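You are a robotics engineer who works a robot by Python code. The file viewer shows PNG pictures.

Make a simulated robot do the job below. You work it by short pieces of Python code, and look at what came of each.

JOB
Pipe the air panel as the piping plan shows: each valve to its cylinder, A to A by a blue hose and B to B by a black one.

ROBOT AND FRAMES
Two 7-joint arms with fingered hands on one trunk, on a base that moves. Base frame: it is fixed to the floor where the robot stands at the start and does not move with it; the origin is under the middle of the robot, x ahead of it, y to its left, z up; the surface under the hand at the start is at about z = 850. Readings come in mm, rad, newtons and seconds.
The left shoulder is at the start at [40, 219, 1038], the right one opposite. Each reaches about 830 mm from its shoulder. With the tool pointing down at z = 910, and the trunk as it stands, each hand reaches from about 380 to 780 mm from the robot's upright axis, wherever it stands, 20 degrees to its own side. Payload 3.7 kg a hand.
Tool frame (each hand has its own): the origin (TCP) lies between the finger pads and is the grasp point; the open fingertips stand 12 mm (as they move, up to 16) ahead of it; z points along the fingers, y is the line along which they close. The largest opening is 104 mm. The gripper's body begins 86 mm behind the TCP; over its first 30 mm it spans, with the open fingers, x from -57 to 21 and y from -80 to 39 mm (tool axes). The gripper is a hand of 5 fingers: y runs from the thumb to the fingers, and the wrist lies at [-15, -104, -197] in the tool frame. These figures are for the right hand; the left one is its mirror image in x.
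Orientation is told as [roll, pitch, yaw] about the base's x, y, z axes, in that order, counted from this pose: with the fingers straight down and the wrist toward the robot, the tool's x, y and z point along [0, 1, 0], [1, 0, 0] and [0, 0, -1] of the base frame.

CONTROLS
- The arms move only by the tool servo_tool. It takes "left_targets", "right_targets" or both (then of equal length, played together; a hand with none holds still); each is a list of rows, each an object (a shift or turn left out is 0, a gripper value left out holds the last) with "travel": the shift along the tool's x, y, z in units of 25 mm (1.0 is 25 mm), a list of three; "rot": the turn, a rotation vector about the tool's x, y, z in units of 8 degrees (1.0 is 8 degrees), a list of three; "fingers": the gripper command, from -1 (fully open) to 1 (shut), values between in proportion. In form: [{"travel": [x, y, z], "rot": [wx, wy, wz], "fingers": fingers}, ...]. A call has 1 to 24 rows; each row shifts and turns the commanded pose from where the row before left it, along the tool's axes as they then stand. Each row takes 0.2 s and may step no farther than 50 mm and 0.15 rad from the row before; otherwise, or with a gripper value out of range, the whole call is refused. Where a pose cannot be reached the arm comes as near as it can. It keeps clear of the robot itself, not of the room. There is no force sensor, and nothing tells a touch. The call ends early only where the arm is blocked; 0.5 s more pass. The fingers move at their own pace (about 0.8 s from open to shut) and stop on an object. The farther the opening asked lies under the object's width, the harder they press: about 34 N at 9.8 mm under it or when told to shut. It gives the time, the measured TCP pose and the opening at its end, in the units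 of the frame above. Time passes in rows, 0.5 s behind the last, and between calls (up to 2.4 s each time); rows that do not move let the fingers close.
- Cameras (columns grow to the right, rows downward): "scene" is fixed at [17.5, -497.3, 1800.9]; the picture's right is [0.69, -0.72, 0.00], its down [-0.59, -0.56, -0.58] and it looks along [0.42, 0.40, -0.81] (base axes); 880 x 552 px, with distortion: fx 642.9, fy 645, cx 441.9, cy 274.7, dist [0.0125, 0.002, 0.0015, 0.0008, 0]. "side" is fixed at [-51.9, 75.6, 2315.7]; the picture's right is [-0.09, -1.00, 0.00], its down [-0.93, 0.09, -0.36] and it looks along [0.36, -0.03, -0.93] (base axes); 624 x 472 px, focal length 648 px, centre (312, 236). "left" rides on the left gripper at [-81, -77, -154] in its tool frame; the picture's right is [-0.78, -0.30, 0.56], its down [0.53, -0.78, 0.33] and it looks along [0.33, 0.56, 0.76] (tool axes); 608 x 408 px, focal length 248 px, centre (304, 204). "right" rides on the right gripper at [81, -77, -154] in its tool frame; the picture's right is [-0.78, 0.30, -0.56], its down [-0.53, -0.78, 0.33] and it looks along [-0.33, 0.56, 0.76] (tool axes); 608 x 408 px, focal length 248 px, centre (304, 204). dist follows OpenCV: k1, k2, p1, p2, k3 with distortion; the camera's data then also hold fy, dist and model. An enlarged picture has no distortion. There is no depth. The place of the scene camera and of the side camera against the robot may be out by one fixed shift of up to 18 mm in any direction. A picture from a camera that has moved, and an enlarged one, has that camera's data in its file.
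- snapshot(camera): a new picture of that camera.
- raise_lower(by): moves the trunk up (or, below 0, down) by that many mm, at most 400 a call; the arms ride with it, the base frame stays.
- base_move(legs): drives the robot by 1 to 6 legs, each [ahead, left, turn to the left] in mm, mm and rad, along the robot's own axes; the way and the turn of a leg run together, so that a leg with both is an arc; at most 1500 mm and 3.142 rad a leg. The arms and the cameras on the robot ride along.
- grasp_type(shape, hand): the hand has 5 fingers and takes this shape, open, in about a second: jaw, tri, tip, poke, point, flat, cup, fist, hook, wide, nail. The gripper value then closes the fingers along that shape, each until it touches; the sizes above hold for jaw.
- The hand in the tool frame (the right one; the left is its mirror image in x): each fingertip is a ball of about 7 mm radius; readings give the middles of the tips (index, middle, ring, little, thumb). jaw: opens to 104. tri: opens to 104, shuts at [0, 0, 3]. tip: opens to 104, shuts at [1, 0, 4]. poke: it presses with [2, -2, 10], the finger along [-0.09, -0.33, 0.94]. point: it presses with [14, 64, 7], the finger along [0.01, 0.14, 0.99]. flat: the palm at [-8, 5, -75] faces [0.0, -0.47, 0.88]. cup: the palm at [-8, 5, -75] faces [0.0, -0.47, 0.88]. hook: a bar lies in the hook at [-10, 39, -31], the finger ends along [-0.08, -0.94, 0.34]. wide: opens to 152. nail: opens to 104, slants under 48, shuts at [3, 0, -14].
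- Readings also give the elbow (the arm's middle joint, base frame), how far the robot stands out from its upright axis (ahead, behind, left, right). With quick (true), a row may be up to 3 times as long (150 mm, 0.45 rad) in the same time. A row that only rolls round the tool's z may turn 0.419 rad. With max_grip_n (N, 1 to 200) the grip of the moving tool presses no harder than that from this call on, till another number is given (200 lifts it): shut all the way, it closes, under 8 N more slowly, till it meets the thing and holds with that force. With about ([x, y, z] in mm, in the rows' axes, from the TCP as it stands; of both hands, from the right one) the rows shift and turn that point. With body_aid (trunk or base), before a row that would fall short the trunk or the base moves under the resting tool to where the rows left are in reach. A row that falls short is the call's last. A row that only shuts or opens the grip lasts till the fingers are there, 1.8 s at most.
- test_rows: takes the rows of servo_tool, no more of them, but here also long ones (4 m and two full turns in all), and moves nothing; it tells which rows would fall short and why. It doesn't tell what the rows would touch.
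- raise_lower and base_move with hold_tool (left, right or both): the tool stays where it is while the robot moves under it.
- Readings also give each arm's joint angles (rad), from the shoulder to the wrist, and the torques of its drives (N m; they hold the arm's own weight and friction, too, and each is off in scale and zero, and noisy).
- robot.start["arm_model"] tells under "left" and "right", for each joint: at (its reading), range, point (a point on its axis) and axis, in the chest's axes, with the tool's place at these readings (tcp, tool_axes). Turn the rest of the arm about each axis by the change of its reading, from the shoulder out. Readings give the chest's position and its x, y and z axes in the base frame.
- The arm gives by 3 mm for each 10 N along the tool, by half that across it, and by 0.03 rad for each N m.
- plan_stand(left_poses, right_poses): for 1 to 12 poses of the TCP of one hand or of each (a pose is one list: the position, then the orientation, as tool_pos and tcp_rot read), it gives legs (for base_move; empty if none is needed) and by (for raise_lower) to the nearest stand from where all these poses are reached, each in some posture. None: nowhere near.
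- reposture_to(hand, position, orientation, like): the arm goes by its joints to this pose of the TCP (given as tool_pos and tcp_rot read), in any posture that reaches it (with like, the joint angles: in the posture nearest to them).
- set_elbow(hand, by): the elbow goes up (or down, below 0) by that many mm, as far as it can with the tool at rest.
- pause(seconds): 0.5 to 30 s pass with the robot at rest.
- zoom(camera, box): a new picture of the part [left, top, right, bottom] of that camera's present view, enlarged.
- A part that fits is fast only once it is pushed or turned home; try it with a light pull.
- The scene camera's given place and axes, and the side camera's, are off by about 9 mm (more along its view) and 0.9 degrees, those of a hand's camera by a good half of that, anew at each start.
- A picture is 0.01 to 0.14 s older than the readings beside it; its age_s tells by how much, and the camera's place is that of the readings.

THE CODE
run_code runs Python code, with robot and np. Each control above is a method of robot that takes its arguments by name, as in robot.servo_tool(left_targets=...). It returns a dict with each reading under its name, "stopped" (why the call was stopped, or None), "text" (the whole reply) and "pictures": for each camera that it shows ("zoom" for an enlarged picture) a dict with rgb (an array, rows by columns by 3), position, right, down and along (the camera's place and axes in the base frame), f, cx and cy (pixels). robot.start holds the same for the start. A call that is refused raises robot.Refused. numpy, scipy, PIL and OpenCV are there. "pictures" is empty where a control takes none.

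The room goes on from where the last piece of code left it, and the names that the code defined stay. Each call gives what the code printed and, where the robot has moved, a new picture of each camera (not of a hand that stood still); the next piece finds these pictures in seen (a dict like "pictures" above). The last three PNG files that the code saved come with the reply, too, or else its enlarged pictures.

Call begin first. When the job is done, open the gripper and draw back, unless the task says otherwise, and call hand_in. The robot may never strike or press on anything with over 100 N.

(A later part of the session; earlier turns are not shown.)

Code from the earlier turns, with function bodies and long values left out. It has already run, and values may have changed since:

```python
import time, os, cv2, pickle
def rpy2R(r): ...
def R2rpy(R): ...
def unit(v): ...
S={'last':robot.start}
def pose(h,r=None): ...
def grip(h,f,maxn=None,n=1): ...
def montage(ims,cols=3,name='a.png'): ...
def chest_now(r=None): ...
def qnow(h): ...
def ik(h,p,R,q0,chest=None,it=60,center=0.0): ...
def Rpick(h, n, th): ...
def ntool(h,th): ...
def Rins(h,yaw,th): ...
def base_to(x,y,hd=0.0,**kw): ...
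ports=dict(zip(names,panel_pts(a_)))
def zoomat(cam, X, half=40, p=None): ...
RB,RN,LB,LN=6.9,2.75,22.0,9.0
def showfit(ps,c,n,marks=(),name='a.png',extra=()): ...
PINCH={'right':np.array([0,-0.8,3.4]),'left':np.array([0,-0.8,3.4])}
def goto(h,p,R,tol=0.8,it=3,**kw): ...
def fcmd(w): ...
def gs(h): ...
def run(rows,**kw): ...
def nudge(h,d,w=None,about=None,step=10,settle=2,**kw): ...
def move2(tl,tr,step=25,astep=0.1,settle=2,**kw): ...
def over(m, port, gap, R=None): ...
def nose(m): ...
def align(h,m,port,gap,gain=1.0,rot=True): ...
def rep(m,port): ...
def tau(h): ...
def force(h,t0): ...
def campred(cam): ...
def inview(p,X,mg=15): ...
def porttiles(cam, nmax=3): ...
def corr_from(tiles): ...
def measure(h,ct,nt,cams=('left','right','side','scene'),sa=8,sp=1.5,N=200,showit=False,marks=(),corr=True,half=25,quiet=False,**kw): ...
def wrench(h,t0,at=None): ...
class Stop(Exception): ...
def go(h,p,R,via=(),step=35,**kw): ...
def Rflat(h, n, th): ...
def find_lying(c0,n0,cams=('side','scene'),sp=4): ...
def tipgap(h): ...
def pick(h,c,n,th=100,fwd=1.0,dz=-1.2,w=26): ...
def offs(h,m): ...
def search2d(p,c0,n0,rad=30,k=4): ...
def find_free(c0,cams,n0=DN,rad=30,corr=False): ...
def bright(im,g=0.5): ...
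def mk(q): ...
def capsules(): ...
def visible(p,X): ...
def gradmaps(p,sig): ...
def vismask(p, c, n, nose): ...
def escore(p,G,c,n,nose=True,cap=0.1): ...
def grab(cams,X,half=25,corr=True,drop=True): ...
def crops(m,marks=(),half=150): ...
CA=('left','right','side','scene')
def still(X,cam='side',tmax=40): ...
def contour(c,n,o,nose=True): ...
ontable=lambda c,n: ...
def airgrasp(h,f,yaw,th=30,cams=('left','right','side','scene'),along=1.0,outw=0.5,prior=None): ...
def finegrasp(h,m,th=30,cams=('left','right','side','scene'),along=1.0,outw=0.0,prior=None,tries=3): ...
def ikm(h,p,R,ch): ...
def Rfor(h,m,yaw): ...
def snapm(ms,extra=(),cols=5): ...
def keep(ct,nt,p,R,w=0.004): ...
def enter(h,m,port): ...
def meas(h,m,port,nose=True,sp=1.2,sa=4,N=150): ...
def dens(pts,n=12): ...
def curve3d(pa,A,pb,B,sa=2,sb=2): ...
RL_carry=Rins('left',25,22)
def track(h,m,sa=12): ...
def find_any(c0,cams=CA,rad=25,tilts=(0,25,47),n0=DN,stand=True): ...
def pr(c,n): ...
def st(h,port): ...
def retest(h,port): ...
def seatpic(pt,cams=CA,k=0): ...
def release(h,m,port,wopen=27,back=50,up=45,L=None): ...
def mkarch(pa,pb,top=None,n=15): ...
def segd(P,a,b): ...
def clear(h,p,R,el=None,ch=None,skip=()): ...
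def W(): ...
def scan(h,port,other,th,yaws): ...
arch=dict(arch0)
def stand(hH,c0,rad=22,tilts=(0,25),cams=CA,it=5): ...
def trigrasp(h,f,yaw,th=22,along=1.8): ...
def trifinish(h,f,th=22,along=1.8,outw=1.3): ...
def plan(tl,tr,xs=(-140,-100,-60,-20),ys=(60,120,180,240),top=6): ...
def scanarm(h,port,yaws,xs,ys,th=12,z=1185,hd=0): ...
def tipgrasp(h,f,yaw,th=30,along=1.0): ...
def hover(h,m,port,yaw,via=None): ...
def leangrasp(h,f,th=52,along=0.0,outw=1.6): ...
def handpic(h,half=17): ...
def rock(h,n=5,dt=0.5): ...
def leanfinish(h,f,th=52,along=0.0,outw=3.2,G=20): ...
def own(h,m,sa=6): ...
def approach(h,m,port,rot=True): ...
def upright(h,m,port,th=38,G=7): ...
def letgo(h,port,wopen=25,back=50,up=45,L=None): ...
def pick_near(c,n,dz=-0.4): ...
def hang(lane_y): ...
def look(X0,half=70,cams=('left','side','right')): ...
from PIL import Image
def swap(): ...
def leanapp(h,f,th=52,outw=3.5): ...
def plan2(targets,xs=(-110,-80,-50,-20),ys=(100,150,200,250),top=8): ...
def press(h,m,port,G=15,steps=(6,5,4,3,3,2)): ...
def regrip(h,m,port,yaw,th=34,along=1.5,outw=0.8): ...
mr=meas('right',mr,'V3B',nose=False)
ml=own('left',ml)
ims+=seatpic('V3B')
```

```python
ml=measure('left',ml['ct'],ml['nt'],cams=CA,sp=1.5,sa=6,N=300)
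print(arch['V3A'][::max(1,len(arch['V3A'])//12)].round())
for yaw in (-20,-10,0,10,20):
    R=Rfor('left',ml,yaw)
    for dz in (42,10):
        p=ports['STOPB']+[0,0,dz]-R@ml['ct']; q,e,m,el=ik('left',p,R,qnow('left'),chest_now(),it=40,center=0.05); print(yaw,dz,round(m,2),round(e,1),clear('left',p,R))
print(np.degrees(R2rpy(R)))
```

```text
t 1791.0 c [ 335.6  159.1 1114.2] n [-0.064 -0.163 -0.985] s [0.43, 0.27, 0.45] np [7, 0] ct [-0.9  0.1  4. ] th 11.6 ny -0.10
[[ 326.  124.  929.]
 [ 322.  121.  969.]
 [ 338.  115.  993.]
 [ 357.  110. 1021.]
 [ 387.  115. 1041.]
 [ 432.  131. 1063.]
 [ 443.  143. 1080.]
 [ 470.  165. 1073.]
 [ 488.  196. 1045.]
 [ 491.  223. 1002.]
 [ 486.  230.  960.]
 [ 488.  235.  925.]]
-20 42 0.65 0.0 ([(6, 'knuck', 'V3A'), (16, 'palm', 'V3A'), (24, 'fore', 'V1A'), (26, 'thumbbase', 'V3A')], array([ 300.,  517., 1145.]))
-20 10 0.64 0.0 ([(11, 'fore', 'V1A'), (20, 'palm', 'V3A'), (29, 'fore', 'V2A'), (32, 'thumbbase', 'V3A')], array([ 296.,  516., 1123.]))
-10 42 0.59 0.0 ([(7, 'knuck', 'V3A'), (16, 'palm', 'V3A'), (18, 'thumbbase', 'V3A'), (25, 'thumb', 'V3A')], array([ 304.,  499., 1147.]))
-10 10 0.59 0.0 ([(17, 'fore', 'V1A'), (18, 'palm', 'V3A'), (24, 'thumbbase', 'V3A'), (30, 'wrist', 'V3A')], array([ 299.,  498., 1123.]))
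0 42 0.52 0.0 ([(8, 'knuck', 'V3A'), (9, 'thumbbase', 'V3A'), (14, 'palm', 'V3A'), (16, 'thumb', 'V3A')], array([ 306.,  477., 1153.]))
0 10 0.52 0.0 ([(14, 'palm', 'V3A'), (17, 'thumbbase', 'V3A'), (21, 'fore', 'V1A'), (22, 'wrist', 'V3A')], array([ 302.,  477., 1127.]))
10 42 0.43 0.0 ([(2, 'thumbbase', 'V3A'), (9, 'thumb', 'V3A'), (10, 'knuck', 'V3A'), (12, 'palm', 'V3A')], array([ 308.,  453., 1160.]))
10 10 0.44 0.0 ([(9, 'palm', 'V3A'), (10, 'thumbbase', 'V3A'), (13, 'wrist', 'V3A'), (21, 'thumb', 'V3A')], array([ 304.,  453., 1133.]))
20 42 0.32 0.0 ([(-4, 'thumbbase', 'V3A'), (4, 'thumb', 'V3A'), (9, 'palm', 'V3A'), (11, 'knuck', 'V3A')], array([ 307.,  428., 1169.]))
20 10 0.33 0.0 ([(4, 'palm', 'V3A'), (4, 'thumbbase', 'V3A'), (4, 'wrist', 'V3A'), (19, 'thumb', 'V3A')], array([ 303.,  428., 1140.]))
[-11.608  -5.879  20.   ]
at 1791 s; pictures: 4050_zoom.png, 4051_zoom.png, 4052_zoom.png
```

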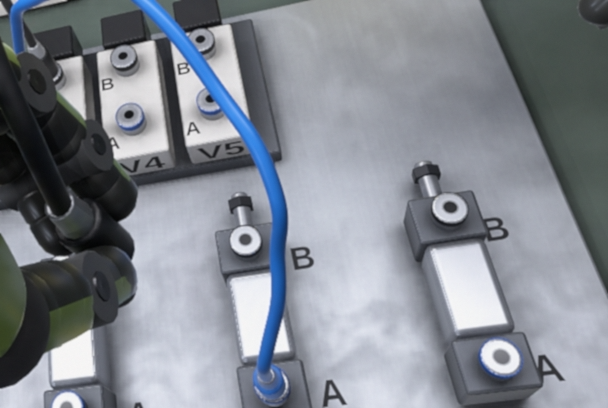

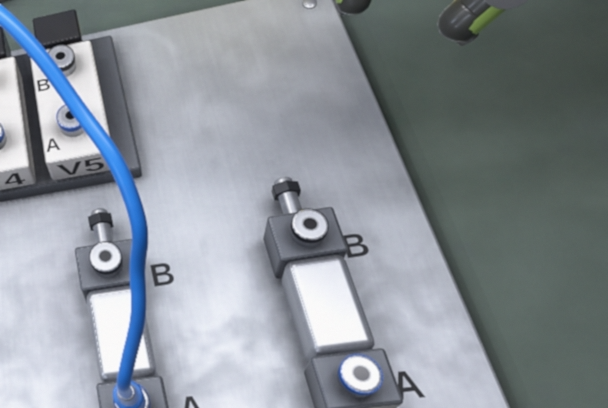

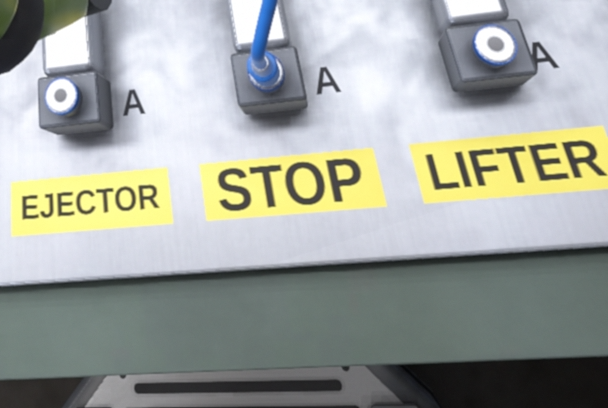

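```python
R=Rfor('left',ml,-5)
for p in ([375,185,1080],[392,182,990],[402,150,958]): print(p,clear('left',np.array(p,float),R)[0][:2])
go('left',np.array([392,182,990.]),R,via=[(np.array([375,185,1080.]),R)],step=14)
ml=own('left',ml)
ml=hover('left',ml,'STOPB',-5,via=[-5,25,52]); snapm([ml])
```

```text
[375, 185, 1080] [(43, 'index', 'V3A'), (53, 'middle', 'V3A')]
[392, 182, 990] [(38, 'knuck', 'V3A'), (40, 'index', 'V3A')]
[402, 150, 958] [(16, 'knuck', 'V3A'), (29, 'thumbbase', 'V3A')]
left t 1793.9 ct [-0.3 -0.5  3.8] th 12 ny -0.19 [0.39] w 4.4 thumb [0.1, -10.8, 3.2]
t 1793.9 c [394.1 179.  987.4] n [ 0.017 -0.021 -1.   ] s [0.38, 0.35, 0.37, 0.38] np [4, 6] ct [-0.3  0.6  4.6] th 10.7 ny -0.09
clear [(14, 'palm', 'V3A'), (17, 'fore', 'V1A'), (19, 'thumbbase', 'V3A'), (24, 'wrist', 'V3A')]
t 1803.5 c [409.  130.7 944.9] n [-0.003 -0.008 -1.   ] s [0.35, 0.28, 0.22, 0.42] np [2, 4] ct [-0.4  0.6  4.7] th 10.0 ny -0.09
w 4.4 26.6
at 1806 s; pictures: scene, left, side, a.png
```

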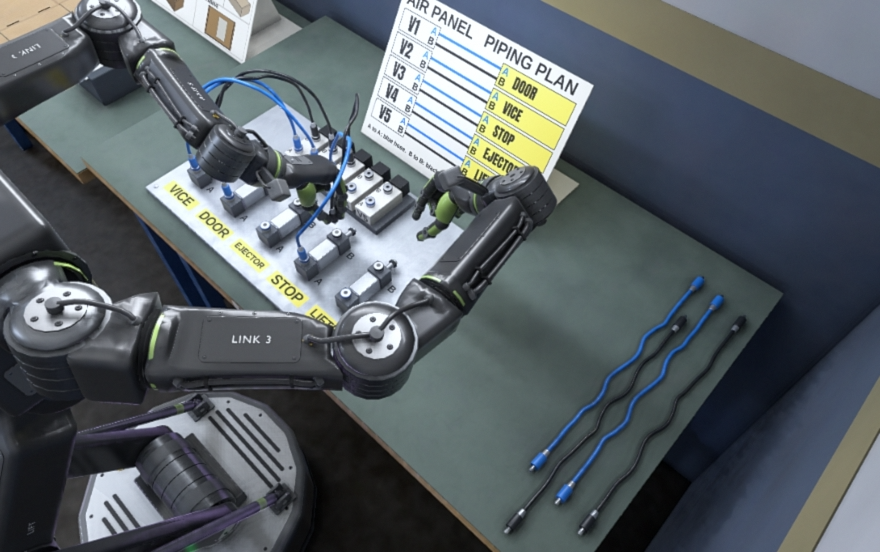

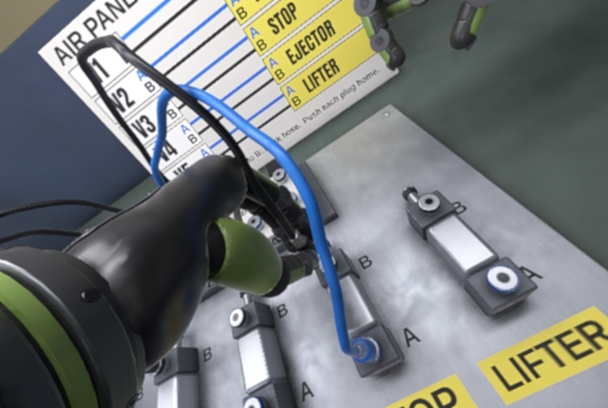

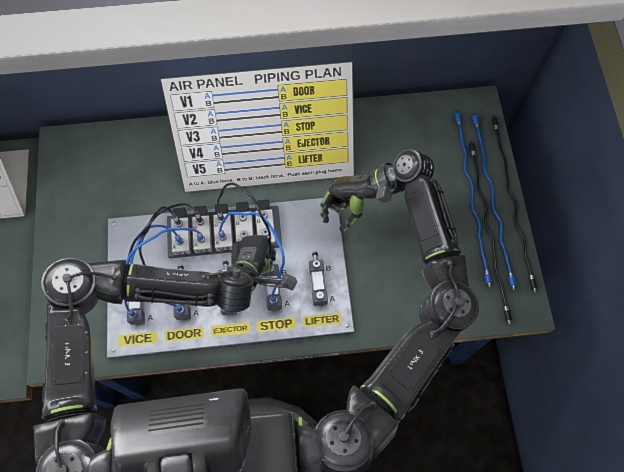

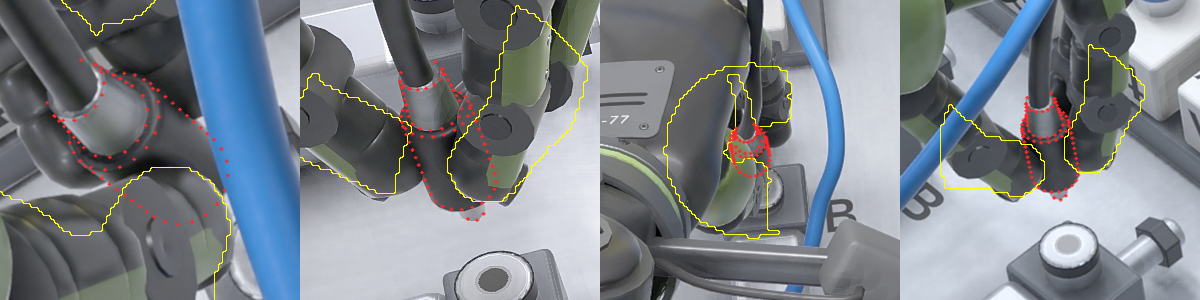

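```python
ml=approach('left',ml,'STOPB'); c1=crops(ml)
ml=enter('left',ml,'STOPB')
try:
    ml=press('left',ml,'STOPB',G=15)
finally:
    montage(c1+crops(S['m']),4)
```

```text
nose [-0.3 -0.9  6.9] tilt 1.9 th 9 ct [-0.5  1.2  4.8] s [0.27, 0.25, 0.26, 0.4] hz 31.4
 nose [-0.2  0.   2. ] tilt 0.3 th 10 ct [-0.3  0.4  5. ] s [0.21, 0.3, 0.25, 0.4] hz 26.9
 nose [-0.1  0.5 -2. ] tilt 1.7 th 11 ct [-0.2  0.2  4.9] s [0.25, 0.28, 0.26, 0.38] hz 22.7
  F [-0.5 -0.1 -1.3]
 nose [-0.3  0.5 -3.9] tilt 3.1 th 11 ct [-0.   0.7  4.6] s [0.2, 0.24, 0.32, 0.39] hz 20.6
  F [ 0.1 -0.7 -5.5] w 3.6
 nose [-0.7 -0.1 -5.9] tilt 4.3 th 9 ct [0.2 0.3 3.3] s [0.16, 0.23, 0.26, 0.37] hz 17.3
  F [-1.  -1.1 -8.5] w 3.7
 nose [-0.4  0.4 -9.5] tilt 1.3 th 11 ct [-0.2  0.8  3.8] s [0.23, 0.29, 0.27, 0.39] hz 14.1
  F [-2.7 -1.1 -8.3] w 4.0
 nose [-0.5  0.5 -9.6] tilt 1.2 th 11 ct [-0.3  0.8  3.6] s [0.24, 0.29, 0.27, 0.4] hz 13.8
  F [ -0.8  -1.4 -11.5] w 4.1
 nose [-0.3  0.3 -9.4] tilt 0.7 th 11 ct [-0.6  0.6  2.1] s [0.21, 0.31, 0.27, 0.4] hz 12.5
  F [  0.1  -2.4 -15.1] w 4.0
 nose [-0.3  0.4 -9.4] tilt 0.7 th 11 ct [-0.8  1.1  2.2] s [0.24, 0.31, 0.28, 0.4] hz 12.5
  F [  1.   -2.9 -17.5] w 4.1
at 1828 s; pictures: scene, left, side, a.png
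```

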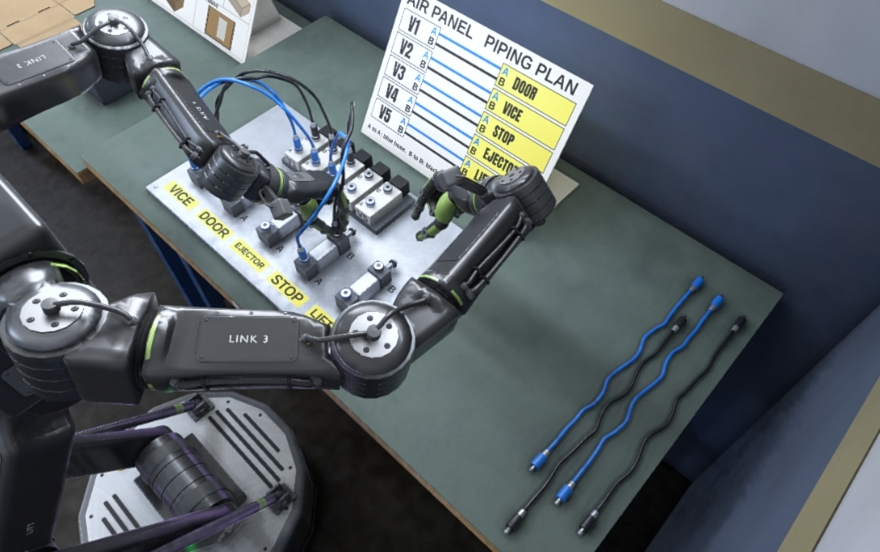

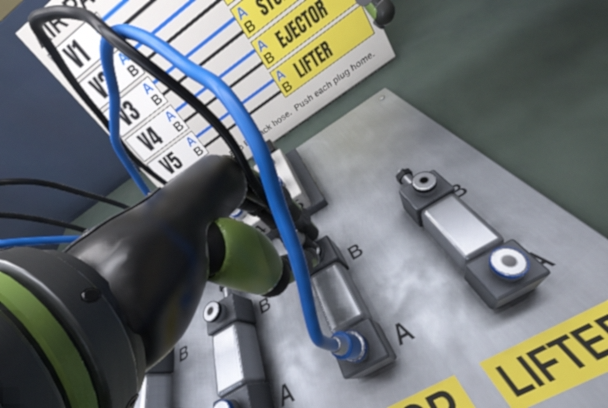

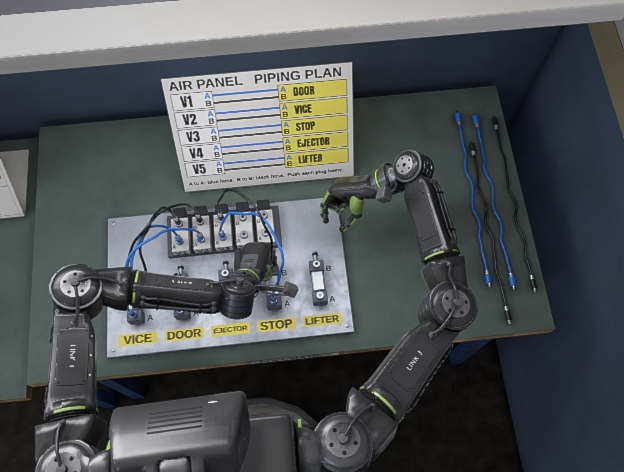

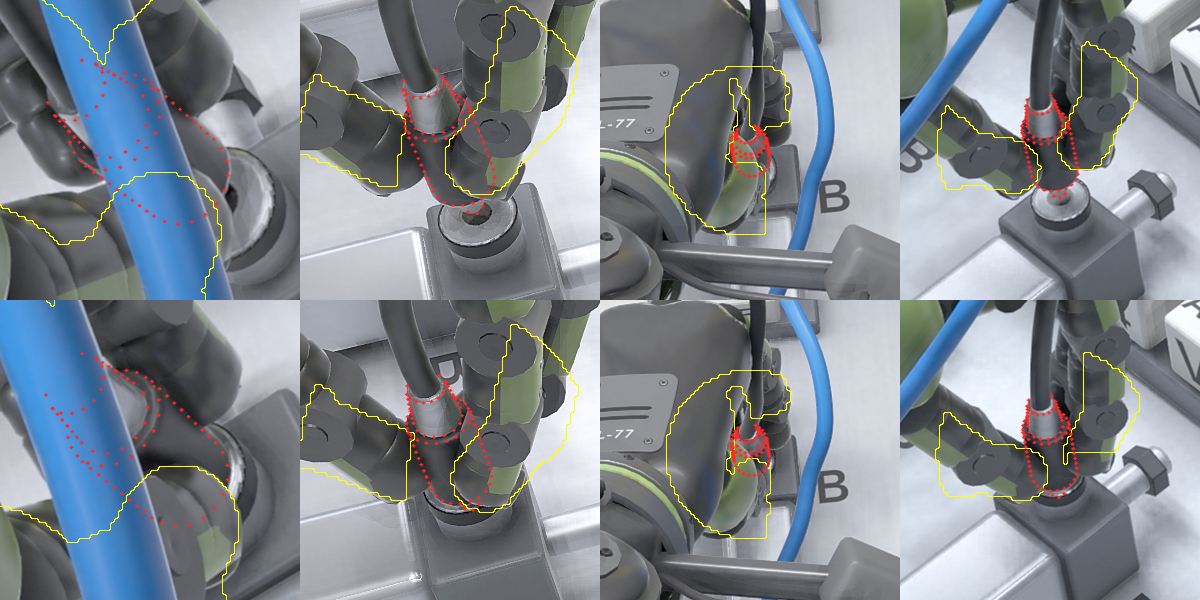

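```python
release('left',ml,'STOPB')
ims=seatpic('STOPB')
p,R=pose('left'); go('left',np.array([370,200,1150.]),R,via=[(p+[-5,12,30],R)],step=18)
ims+=seatpic('STOPB')+seatpic('STOPA')+seatpic('V3A'); montage([cv2.resize(i,(300,300)) for i in ims],6)
```

```text
light pull [-2.7 -0.3  3. ]
push [-3.4 -1.5 -8.8]
STOPB seat [-0.1 -0.1 -0.2] [ 0.001  0.    -1.   ] 0.53 [('left', 4), ('right', 4), ('side', None), ('scene', None)]
STOPB seat [-0.1  0.  -0.3] [-0.002 -0.003 -1.   ] 0.52 [('left', 6), ('right', 4), ('side', None), ('scene', None)]
STOPA seat [-0.8  0.2 -0. ] [ 0.045 -0.002 -0.999] 0.42 [('left', 6), ('right', 4), ('side', None), ('scene', None)]
V3A seat [-0.2  0.  -0.2] [-0.007 -0.    -1.   ] 0.38 [('left', 6), ('right', 4), ('side', None), ('scene', None)]
at 1837 s; pictures: scene, left, side, a.png
```

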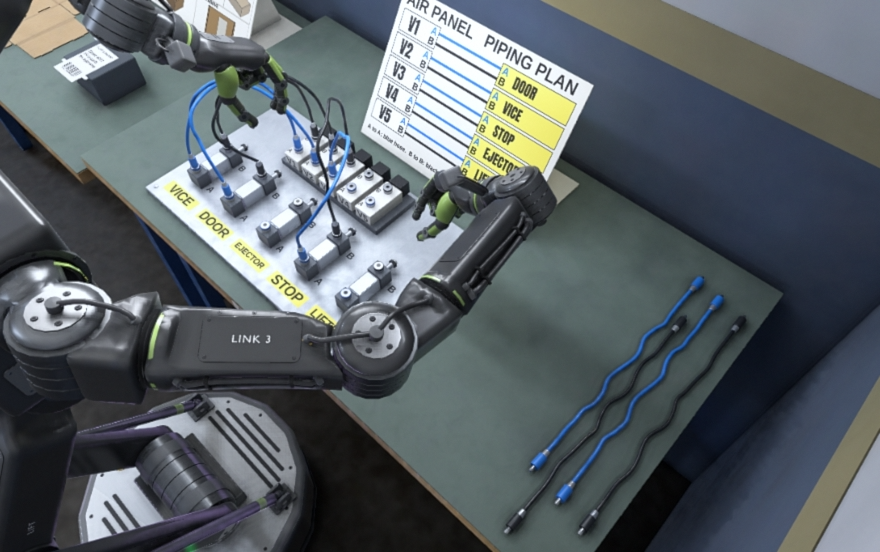

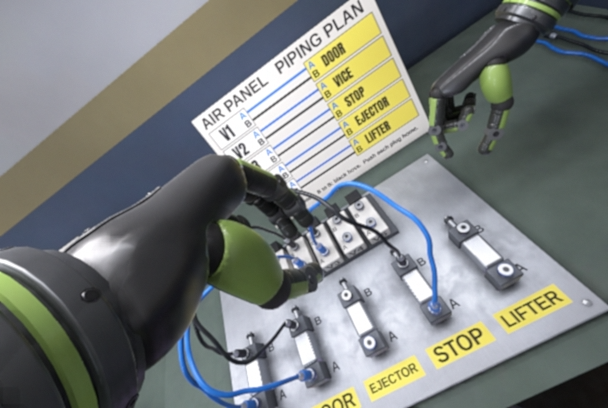

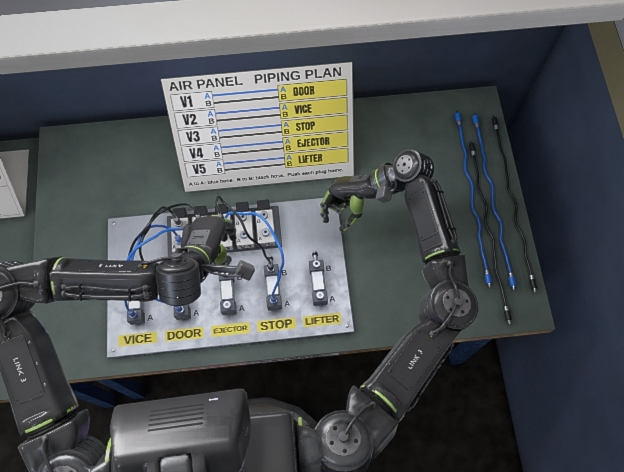

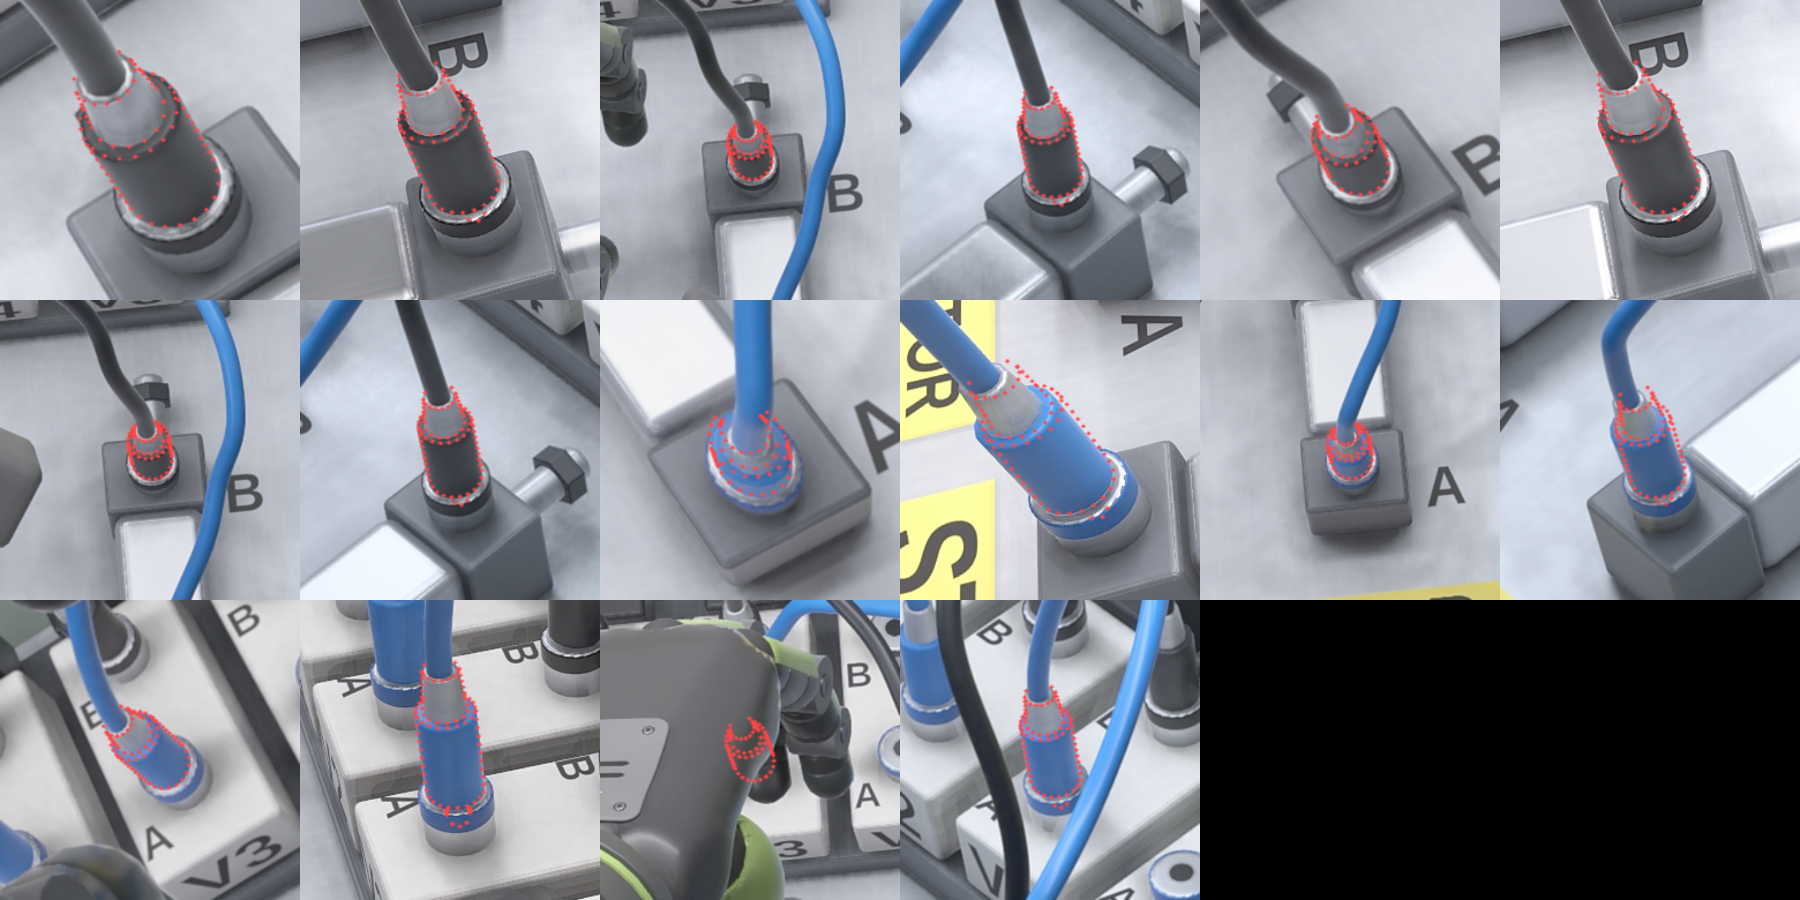

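```python
go('left',np.array([340,420,1215.]),RL_carry,via=[(np.array([350,260,1215.]),RL_carry)])
X=np.array([440,180,1010.]); zs=[zoomat(cn,X,170) for cn in ('side','scene','right')]
for i,z in enumerate(zs): Image.fromarray(z['rgb']).save(f'z{i}.png')
```

```text
at 1840 s; pictures: scene, left, side, z0.png, z1.png, z2.png
```

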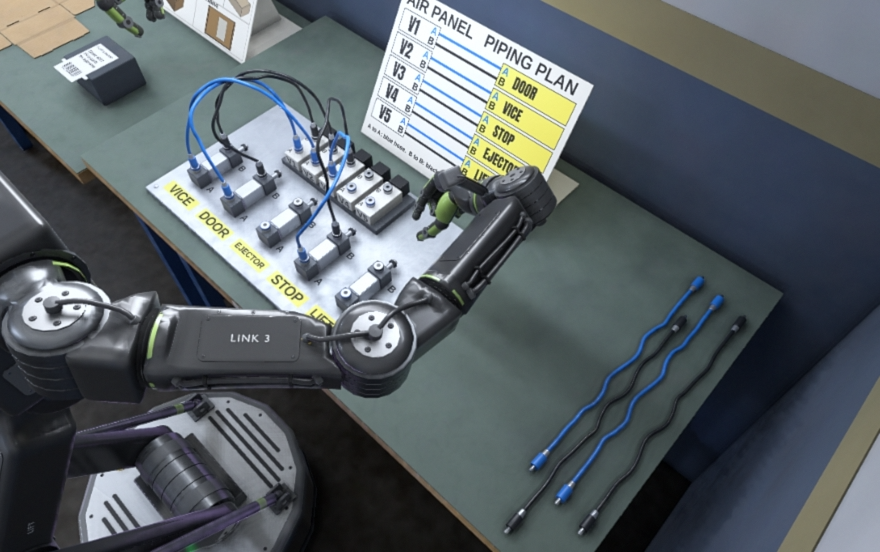

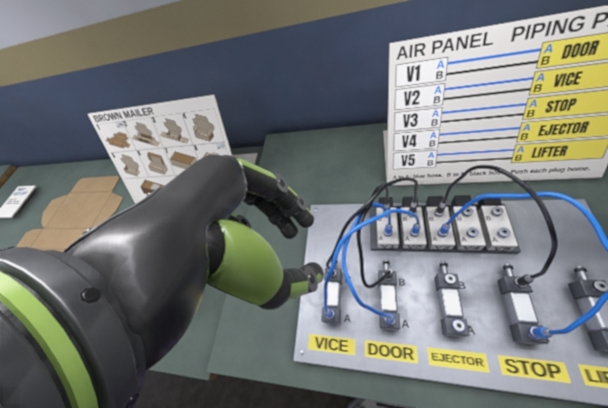

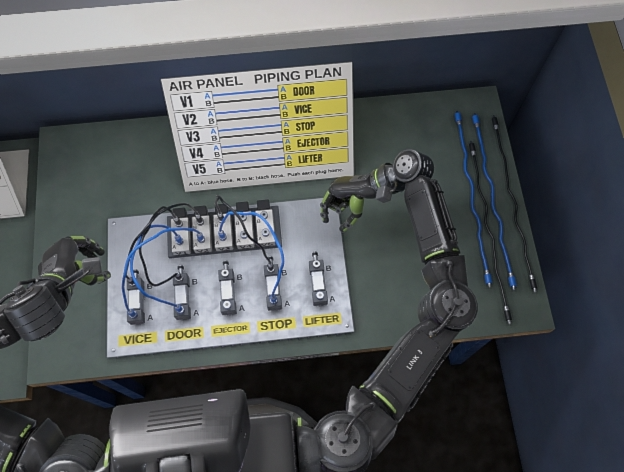

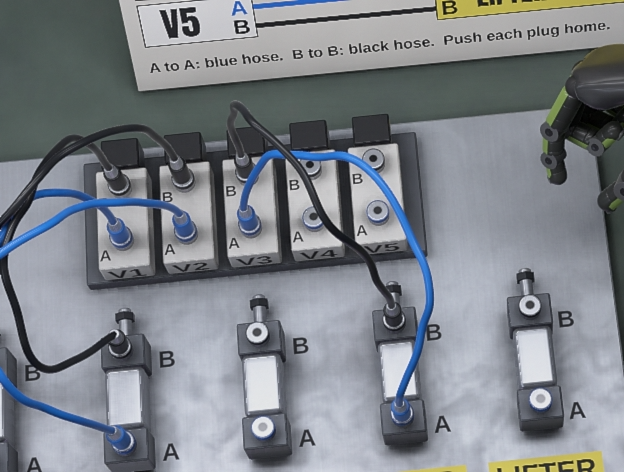

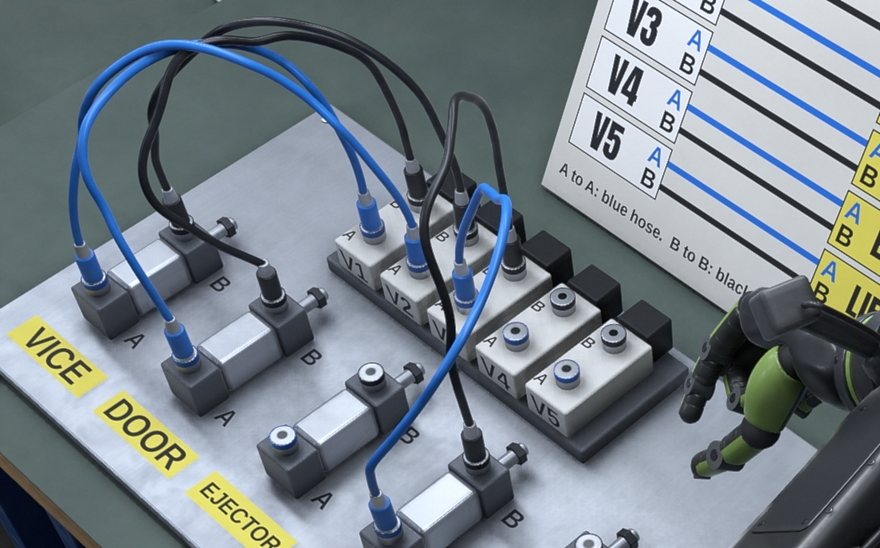

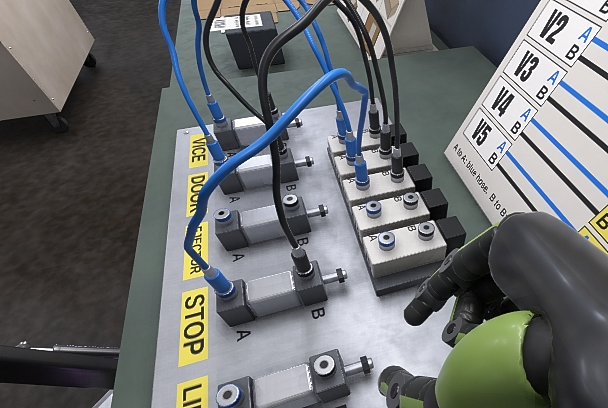

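```python
arch['V3B']=curve3d(zs[0],[(243,160),(233,125),(237,103),(265,130),(295,165),(320,215),(345,245),(372,265),(390,305)],zs[1],[(512,232),(500,170),(490,115),(467,95),(452,115),(447,165),(424,215),(430,270),(450,320),(455,375),(470,425)],1,1)
arch['V3A']=curve3d(zs[0],[(247,208),(257,170),(275,153),(310,153),(340,155),(380,180),(412,235),(429,290),(418,345),(402,400)],zs[1],[(462,265),(465,220),(483,188),(505,202),(497,255),(470,325),(425,395),(372,465),(377,495)],1,1)
print(arch['V3B'].round()); print(arch['V3A'].round())
for port in ('V4A','V4B','V5A','V5B'):
    for yaw in (30,45,60,75):
        R=Rins('right',yaw,44); p=ports[port]+[0,0,14]; print(port,yaw,clear('right',p,R,el=p+[-280,-200,200])[0][:3])
for port in ('EJECTORA','EJECTORB'):
    for yaw in (-25,-10,5,20):
        R=Rins('left',yaw,11); p=ports[port]+[0,0,14]; print(port,yaw,clear('left',p,R,el=p+[-110,340,220])[0][:3])
```

```text
[[ 490.  224. 1042.]
 [ 508.  232. 1035.]
 [ 514.  229. 1041.]
 [ 490.  207. 1062.]
 [ 464.  183. 1085.]
 [ 431.  169. 1073.]
 [ 419.  155. 1043.]
 [ 414.  138. 1012.]
 [ 409.  131.  933.]]
[[ 493.  234.  942.]
 [ 499.  218. 1001.]
 [ 502.  202. 1022.]
 [ 493.  176. 1037.]
 [ 479.  153. 1061.]
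 [ 452.  126. 1076.]
 [ 417.  107. 1056.]
 [ 382.   98. 1040.]
 [ 354.  110. 1003.]
 [ 331.  126.  944.]]
V4A 30 [(0, 'cam', 'V3A'), (16, 'stalk', 'V3A'), (23, 'index', 'V3A')]
V4A 45 [(13, 'cam', 'V3A'), (19, 'index', 'V3A'), (29, 'stalk', 'V3A')]
V4A 60 [(15, 'index', 'V3A'), (30, 'middle', 'V3A'), (31, 'cam', 'V3A')]
V4A 75 [(11, 'index', 'V3A'), (23, 'middle', 'V3A'), (36, 'knuck', 'V3A')]
V4B 30 [(23, 'cam', 'V3A'), (39, 'stalk', 'V3A'), (51, 'thumb', 'V3A')]
V4B 45 [(45, 'cam', 'V3A'), (49, 'index', 'V3A'), (56, 'thumb', 'V3A')]
V4B 60 [(43, 'index', 'V3A'), (59, 'fore', 'V3A'), (59, 'middle', 'V3A')]
V4B 75 [(38, 'index', 'V3A'), (52, 'fore', 'V3A'), (54, 'middle', 'V3A')]
V5A 30 [(43, 'cam', 'V3A'), (55, 'thumb', 'V3B'), (59, 'stalk', 'V3A')]
V5A 45 [(57, 'cam', 'V3A'), (58, 'thumb', 'V3B'), (66, 'index', 'V3A')]
V5A 60 [(61, 'index', 'V3A'), (62, 'thumb', 'V3B'), (68, 'cam', 'V3A')]
V5A 75 [(50, 'index', 'V3A'), (60, 'knuck', 'V3A'), (62, 'middle', 'V3A')]
V5B 30 [(58, 'cam', 'V3A'), (74, 'stalk', 'V3A'), (87, 'index', 'V3A')]
V5B 45 [(77, 'cam', 'V3A'), (82, 'index', 'V3A'), (93, 'stalk', 'V3A')]
V5B 60 [(77, 'index', 'V3A'), (92, 'middle', 'V3A'), (95, 'cam', 'V3A')]
V5B 75 [(74, 'index', 'V3A'), (87, 'middle', 'V3A'), (93, 'knuck', 'V3A')]
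EJECTORA -25 [(26, 'palm', 'V1B'), (36, 'knuck', 'V1B'), (36, 'wrist', 'V1A')]
EJECTORA -10 [(27, 'knuck', 'V1B'), (36, 'palm', 'V1B'), (42, 'palm', 'V1A')]
EJECTORA 5 [(27, 'knuck', 'V1B'), (38, 'knuck', 'V1A'), (47, 'ring', 'V1A')]
EJECTORA 20 [(31, 'knuck', 'V1A'), (35, 'knuck', 'V1B'), (39, 'ring', 'V1A')]
EJECTORB -25 [(-7, 'fore', 'V1A'), (3, 'wrist', 'V1B'), (13, 'wrist', 'V1A')]
EJECTORB -10 [(10, 'fore', 'V1A'), (14, 'wrist', 'V1B'), (22, 'palm', 'V1B')]
EJECTORB 5 [(19, 'palm', 'V1B'), (21, 'fore', 'V1A'), (29, 'wrist', 'V1B')]
EJECTORB 20 [(23, 'knuck', 'V1B'), (24, 'palm', 'V1B'), (26, 'fore', 'V1A')]
at 1840 s; pictures: none, as the robot has not moved
```

```python
go('right',np.array([400,-120,1060.]),Rins('right',10,20),step=30)
base_to(-110,110)
print(pose('right')[0],pose('left')[0])
c,n,ps=find_lying(np.array([347,-375,857.]),np.array([-1,0,0.])); print(c,n)
ims=[zoomat(cn,np.array([330,-420,857.]),90)['rgb'] for cn in ('side','scene')]; montage(ims,2)
```

```text
base [-112.4, 108.4, 0.007]
[ 338.5 -248.4 1058.9] [ 279.1  287.7 1215. ]
[([351.2, -374.7], 0.28), ([350.7, -375.3], 0.46)]
[ 350.902 -375.207  857.   ] [-1.     0.008  0.   ]
at 1844 s; pictures: scene, right, left, side, a.png
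```

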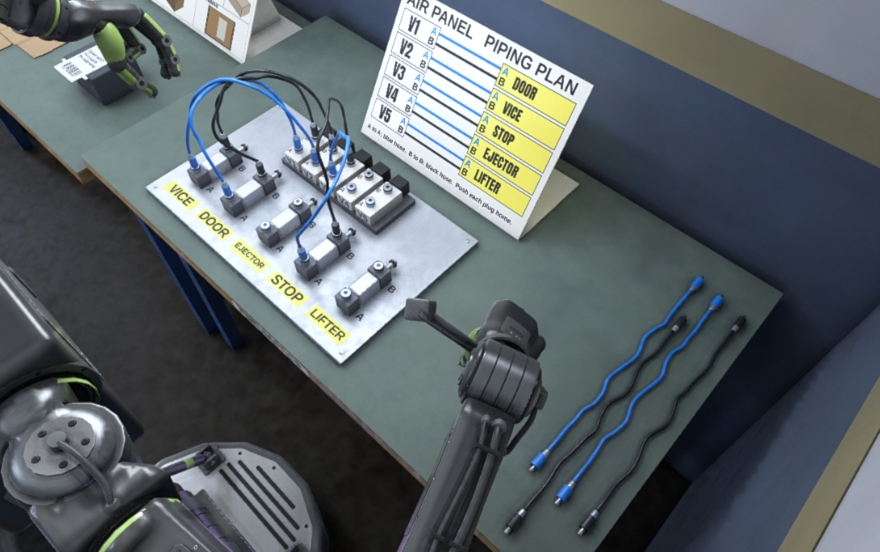

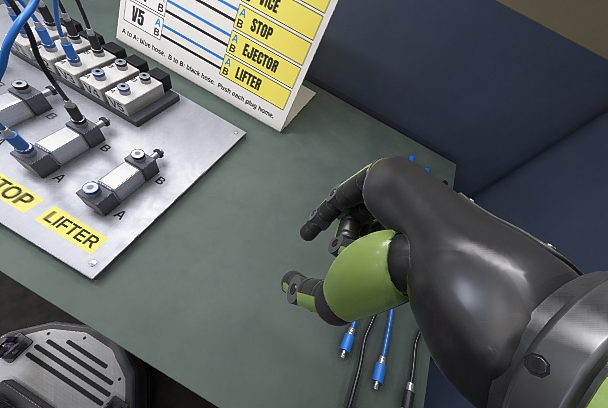

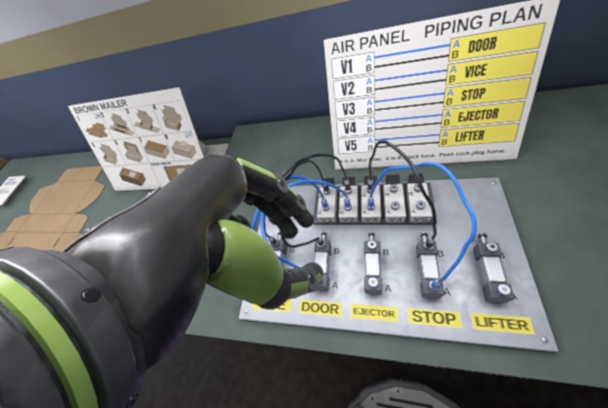

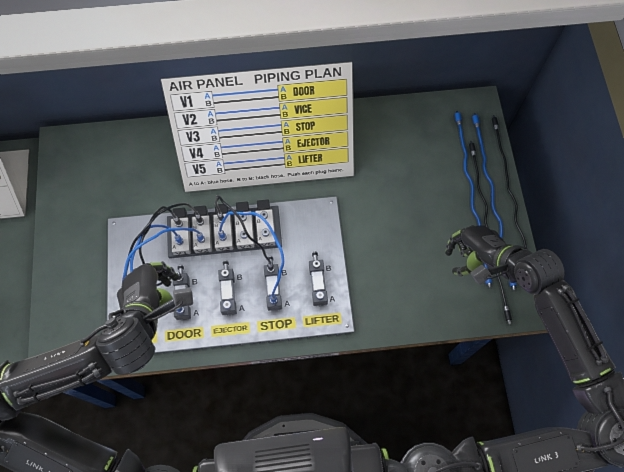

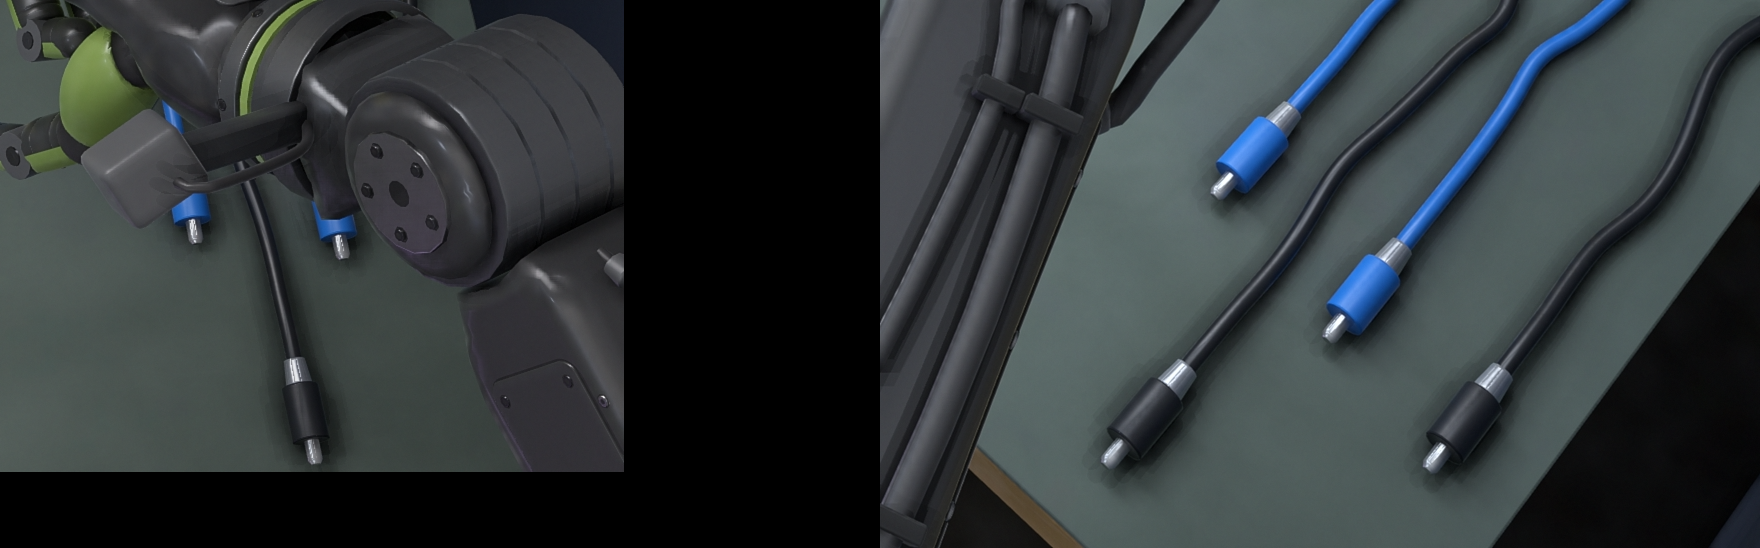

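```python
def pick(h,c,n,th=100,fwd=1.0,dz=-1.2,w=26,G=16,off=(0,0,0)):
    R=Rpick(h,n,th); pp=c+fwd*n-R@PINCH[h]
    grip(h,fcmd(w),maxn=25)
    go(h,pp+[0,0,30],R,step=25)
    c2,n2,ps=find_lying(c,n,cams=(h,),sp=1.5)
    if np.linalg.norm(c2-c)>3.5: showfit(ps,c2,n2); raise Stop('plug not where expected')
    c=(c+c2)/2; n=unit(n+n2); R=Rpick(h,n,th); pp=c+fwd*n-R@PINCH[h]+np.array(off)
    goto(h,pp+[0,0,9],R,step=12,it=1,tol=1.0); nudge(h,np.array([0,0,pp[2]+dz-pose(h)[0][2]]),step=3); gs(h); S['prepick']=handpic(h)
    grip(h,1,maxn=10); gs(h); grip(h,1,maxn=G); gs(h)
    nudge(h,np.array([0,0,25.]),step=8); gs(h)
def pick_near(c,n,dz=-0.4,via=None,**kw):
    R=Rpick('right',n,100)
    go('right',c+[0,0,80],R,via=via or [(c+[10,40,170],R)]); print('elbow',S['last']['right_elbow'])
    pick('right',c,n,100,dz=dz,**kw)
    m=measure('right',PINCH['right']+[0,0,1.5],ntool('right',103),cams=('right',),corr=False,sp=2,sa=8,N=400); al,ou=offs('right',m)
    if S['last']['right_grip_width']>11 or m['each'][0]<0.22: snapm([m]); raise Stop('weak pick')
    return m
mr=pick_near(c,n,w=21,off=(0,1.2,0),G=17)
rock('right',4); snapm([mr])
```

```text
elbow [43.3, -402.7, 1160.0]
[([351.0, -375.7], 0.41)]
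goto right err [0.369 0.351 0.948] [ 0.344 -0.033 -0.258]
w 19.8 tips [-0.1, 17.1, 3.8] [0.2, -18.1, 2.5] pos [349.3, -374.4, 863.2]
w 6.7 tips [2.0, 11.1, 3.8] [-0.3, -11.7, 3.4] pos [350.6, -374.8, 862.3]
w 6.1 tips [4.4, 9.8, 3.9] [-0.3, -11.7, 3.4] pos [350.4, -374.8, 862.2]
w 6.1 tips [1.5, 11.4, 3.9] [1.4, -12.1, 3.5] pos [349.6, -377.7, 885.5]
t 1857.3 c [ 352.9 -376.   879.5] n [-0.988  0.148  0.053] s [0.37] np [0] ct [ 1.1 -0.4  5.9] th 102.9 ny -0.14
   plug vs pinch: along -0.1 outward 2.2 gap 23.5 w 6.1
diff [1.2, 5.9, 6.0] thumb x [np.float64(1.4), np.float64(1.4), np.float64(0.6), np.float64(-0.3)] w [np.float64(5.2), np.float64(5.2), np.float64(6.3), np.float64(6.3)]
at 1860 s; pictures: scene, right, side, a.png
```

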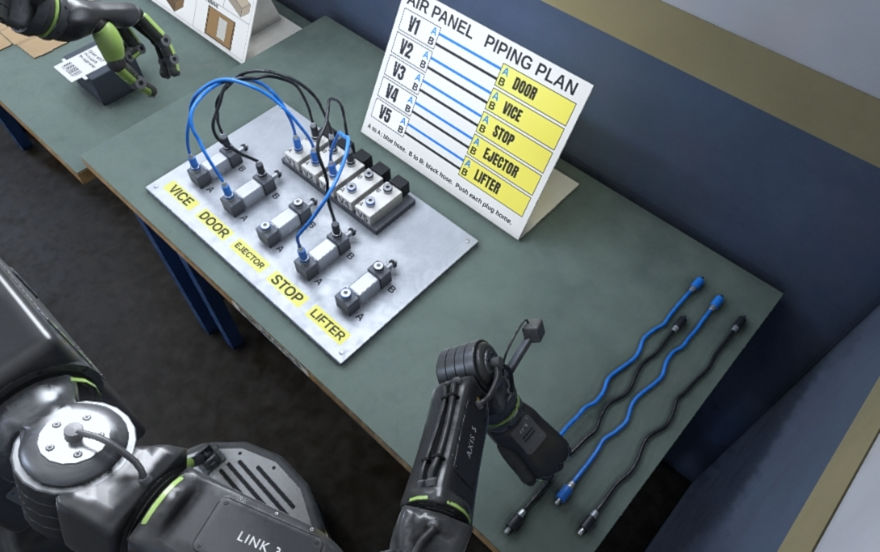

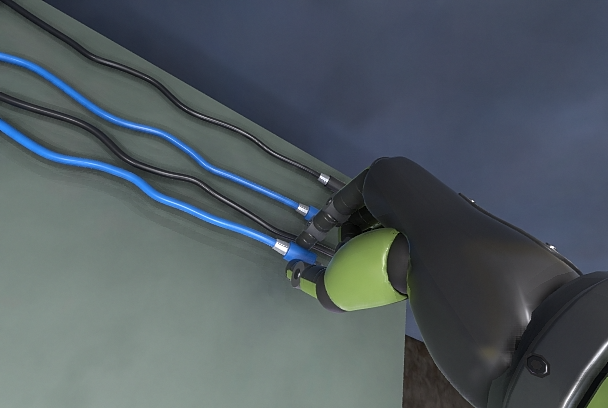

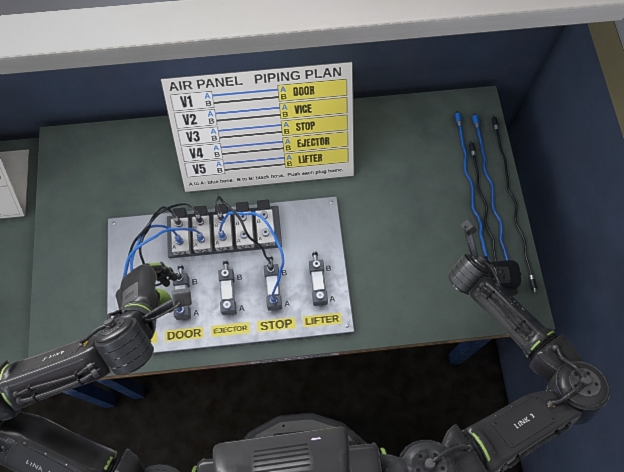

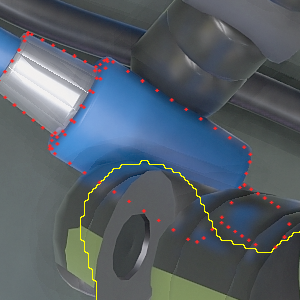

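```python
def hang(lane_y,y=-165):
    go('right',np.array([385,lane_y,1050.]),Rins('right',-85,-5),step=25); W()
    if S['last']['right_grip_width']<1.5: raise Stop('lost')
    go('right',np.array([400,lane_y,1260.]),Rins('right',-80,-8),step=22)
    go('right',np.array([400,lane_y,1325.]),Rins('right',-75,-8),step=6); W(); print('elbow',S['last']['right_elbow'])
    if S['last']['right_grip_width']<1.5: raise Stop('lost')
    go('right',np.array([430,y,1325.]),rpy2R([-0.05,0,0]),step=7,astep=0.05); W(); print('elbow',S['last']['right_elbow'])
grip('right',1,maxn=15)
hang(-368)
go('right',np.array([430,-165,1305.]),rpy2R([-0.05,0,0]),step=4)
look(np.array([423,-104,871.]),cams=('side','right','scene'))
```

```text
w 28.1 6.3
w 28.1 6.7
elbow [125.8, -273.4, 1376.9]
w 28.1 6.7
elbow [116.3, -299.1, 1358.9]
at 1880 s; pictures: scene, right, side
```

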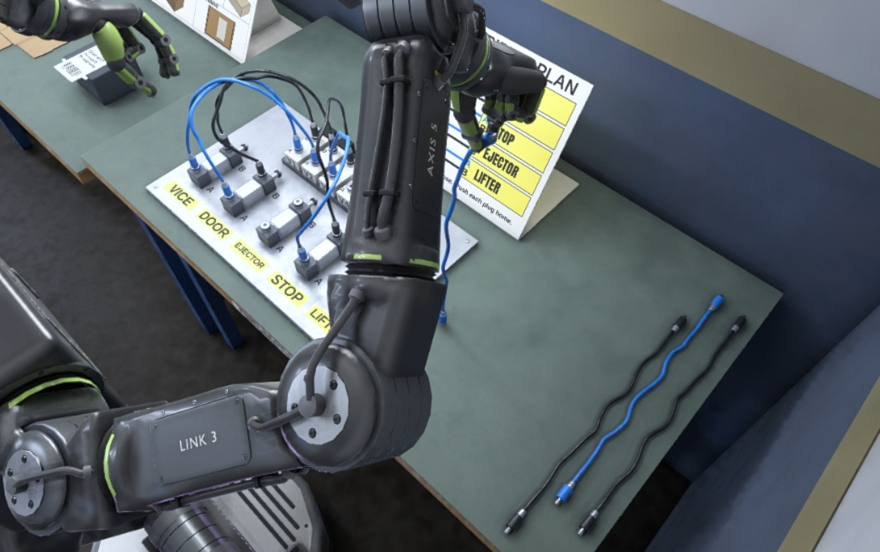

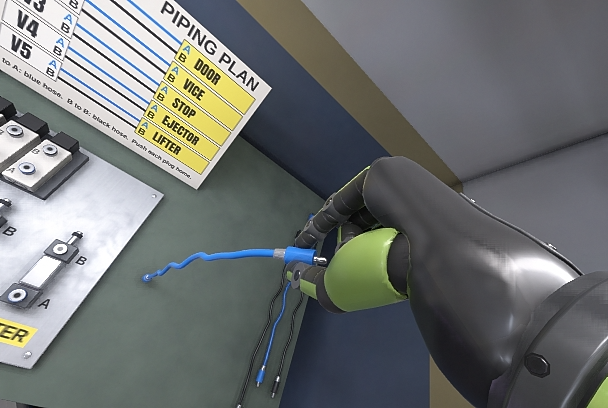

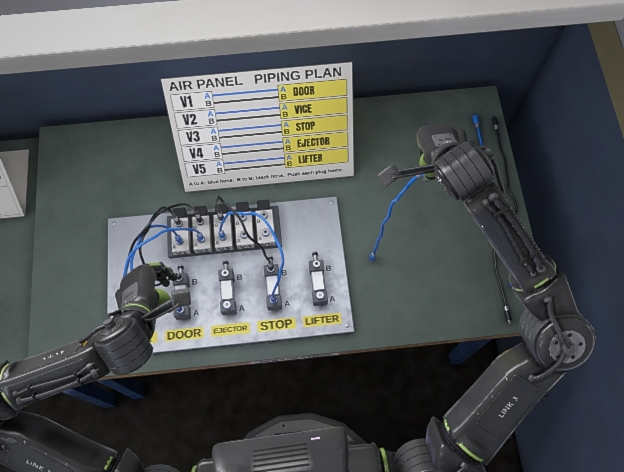

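```python
grip('left',fcmd(32),maxn=15)
go('left',np.array([385,-30,985.]),RL_carry,via=[(np.array([360,-10,1190.]),RL_carry)])
go('left',np.array([390,-64,932.]),RL_carry,step=15)
f=stand('right',np.array([424,-108,871.])); snapm([f])
```

```text
free plug [ 423.8 -108.5  871.1] [-0.024  0.035 -0.999] 0.31 tilt 2 nose z 851.1
at 1893 s; pictures: scene, left, side, a.png
```

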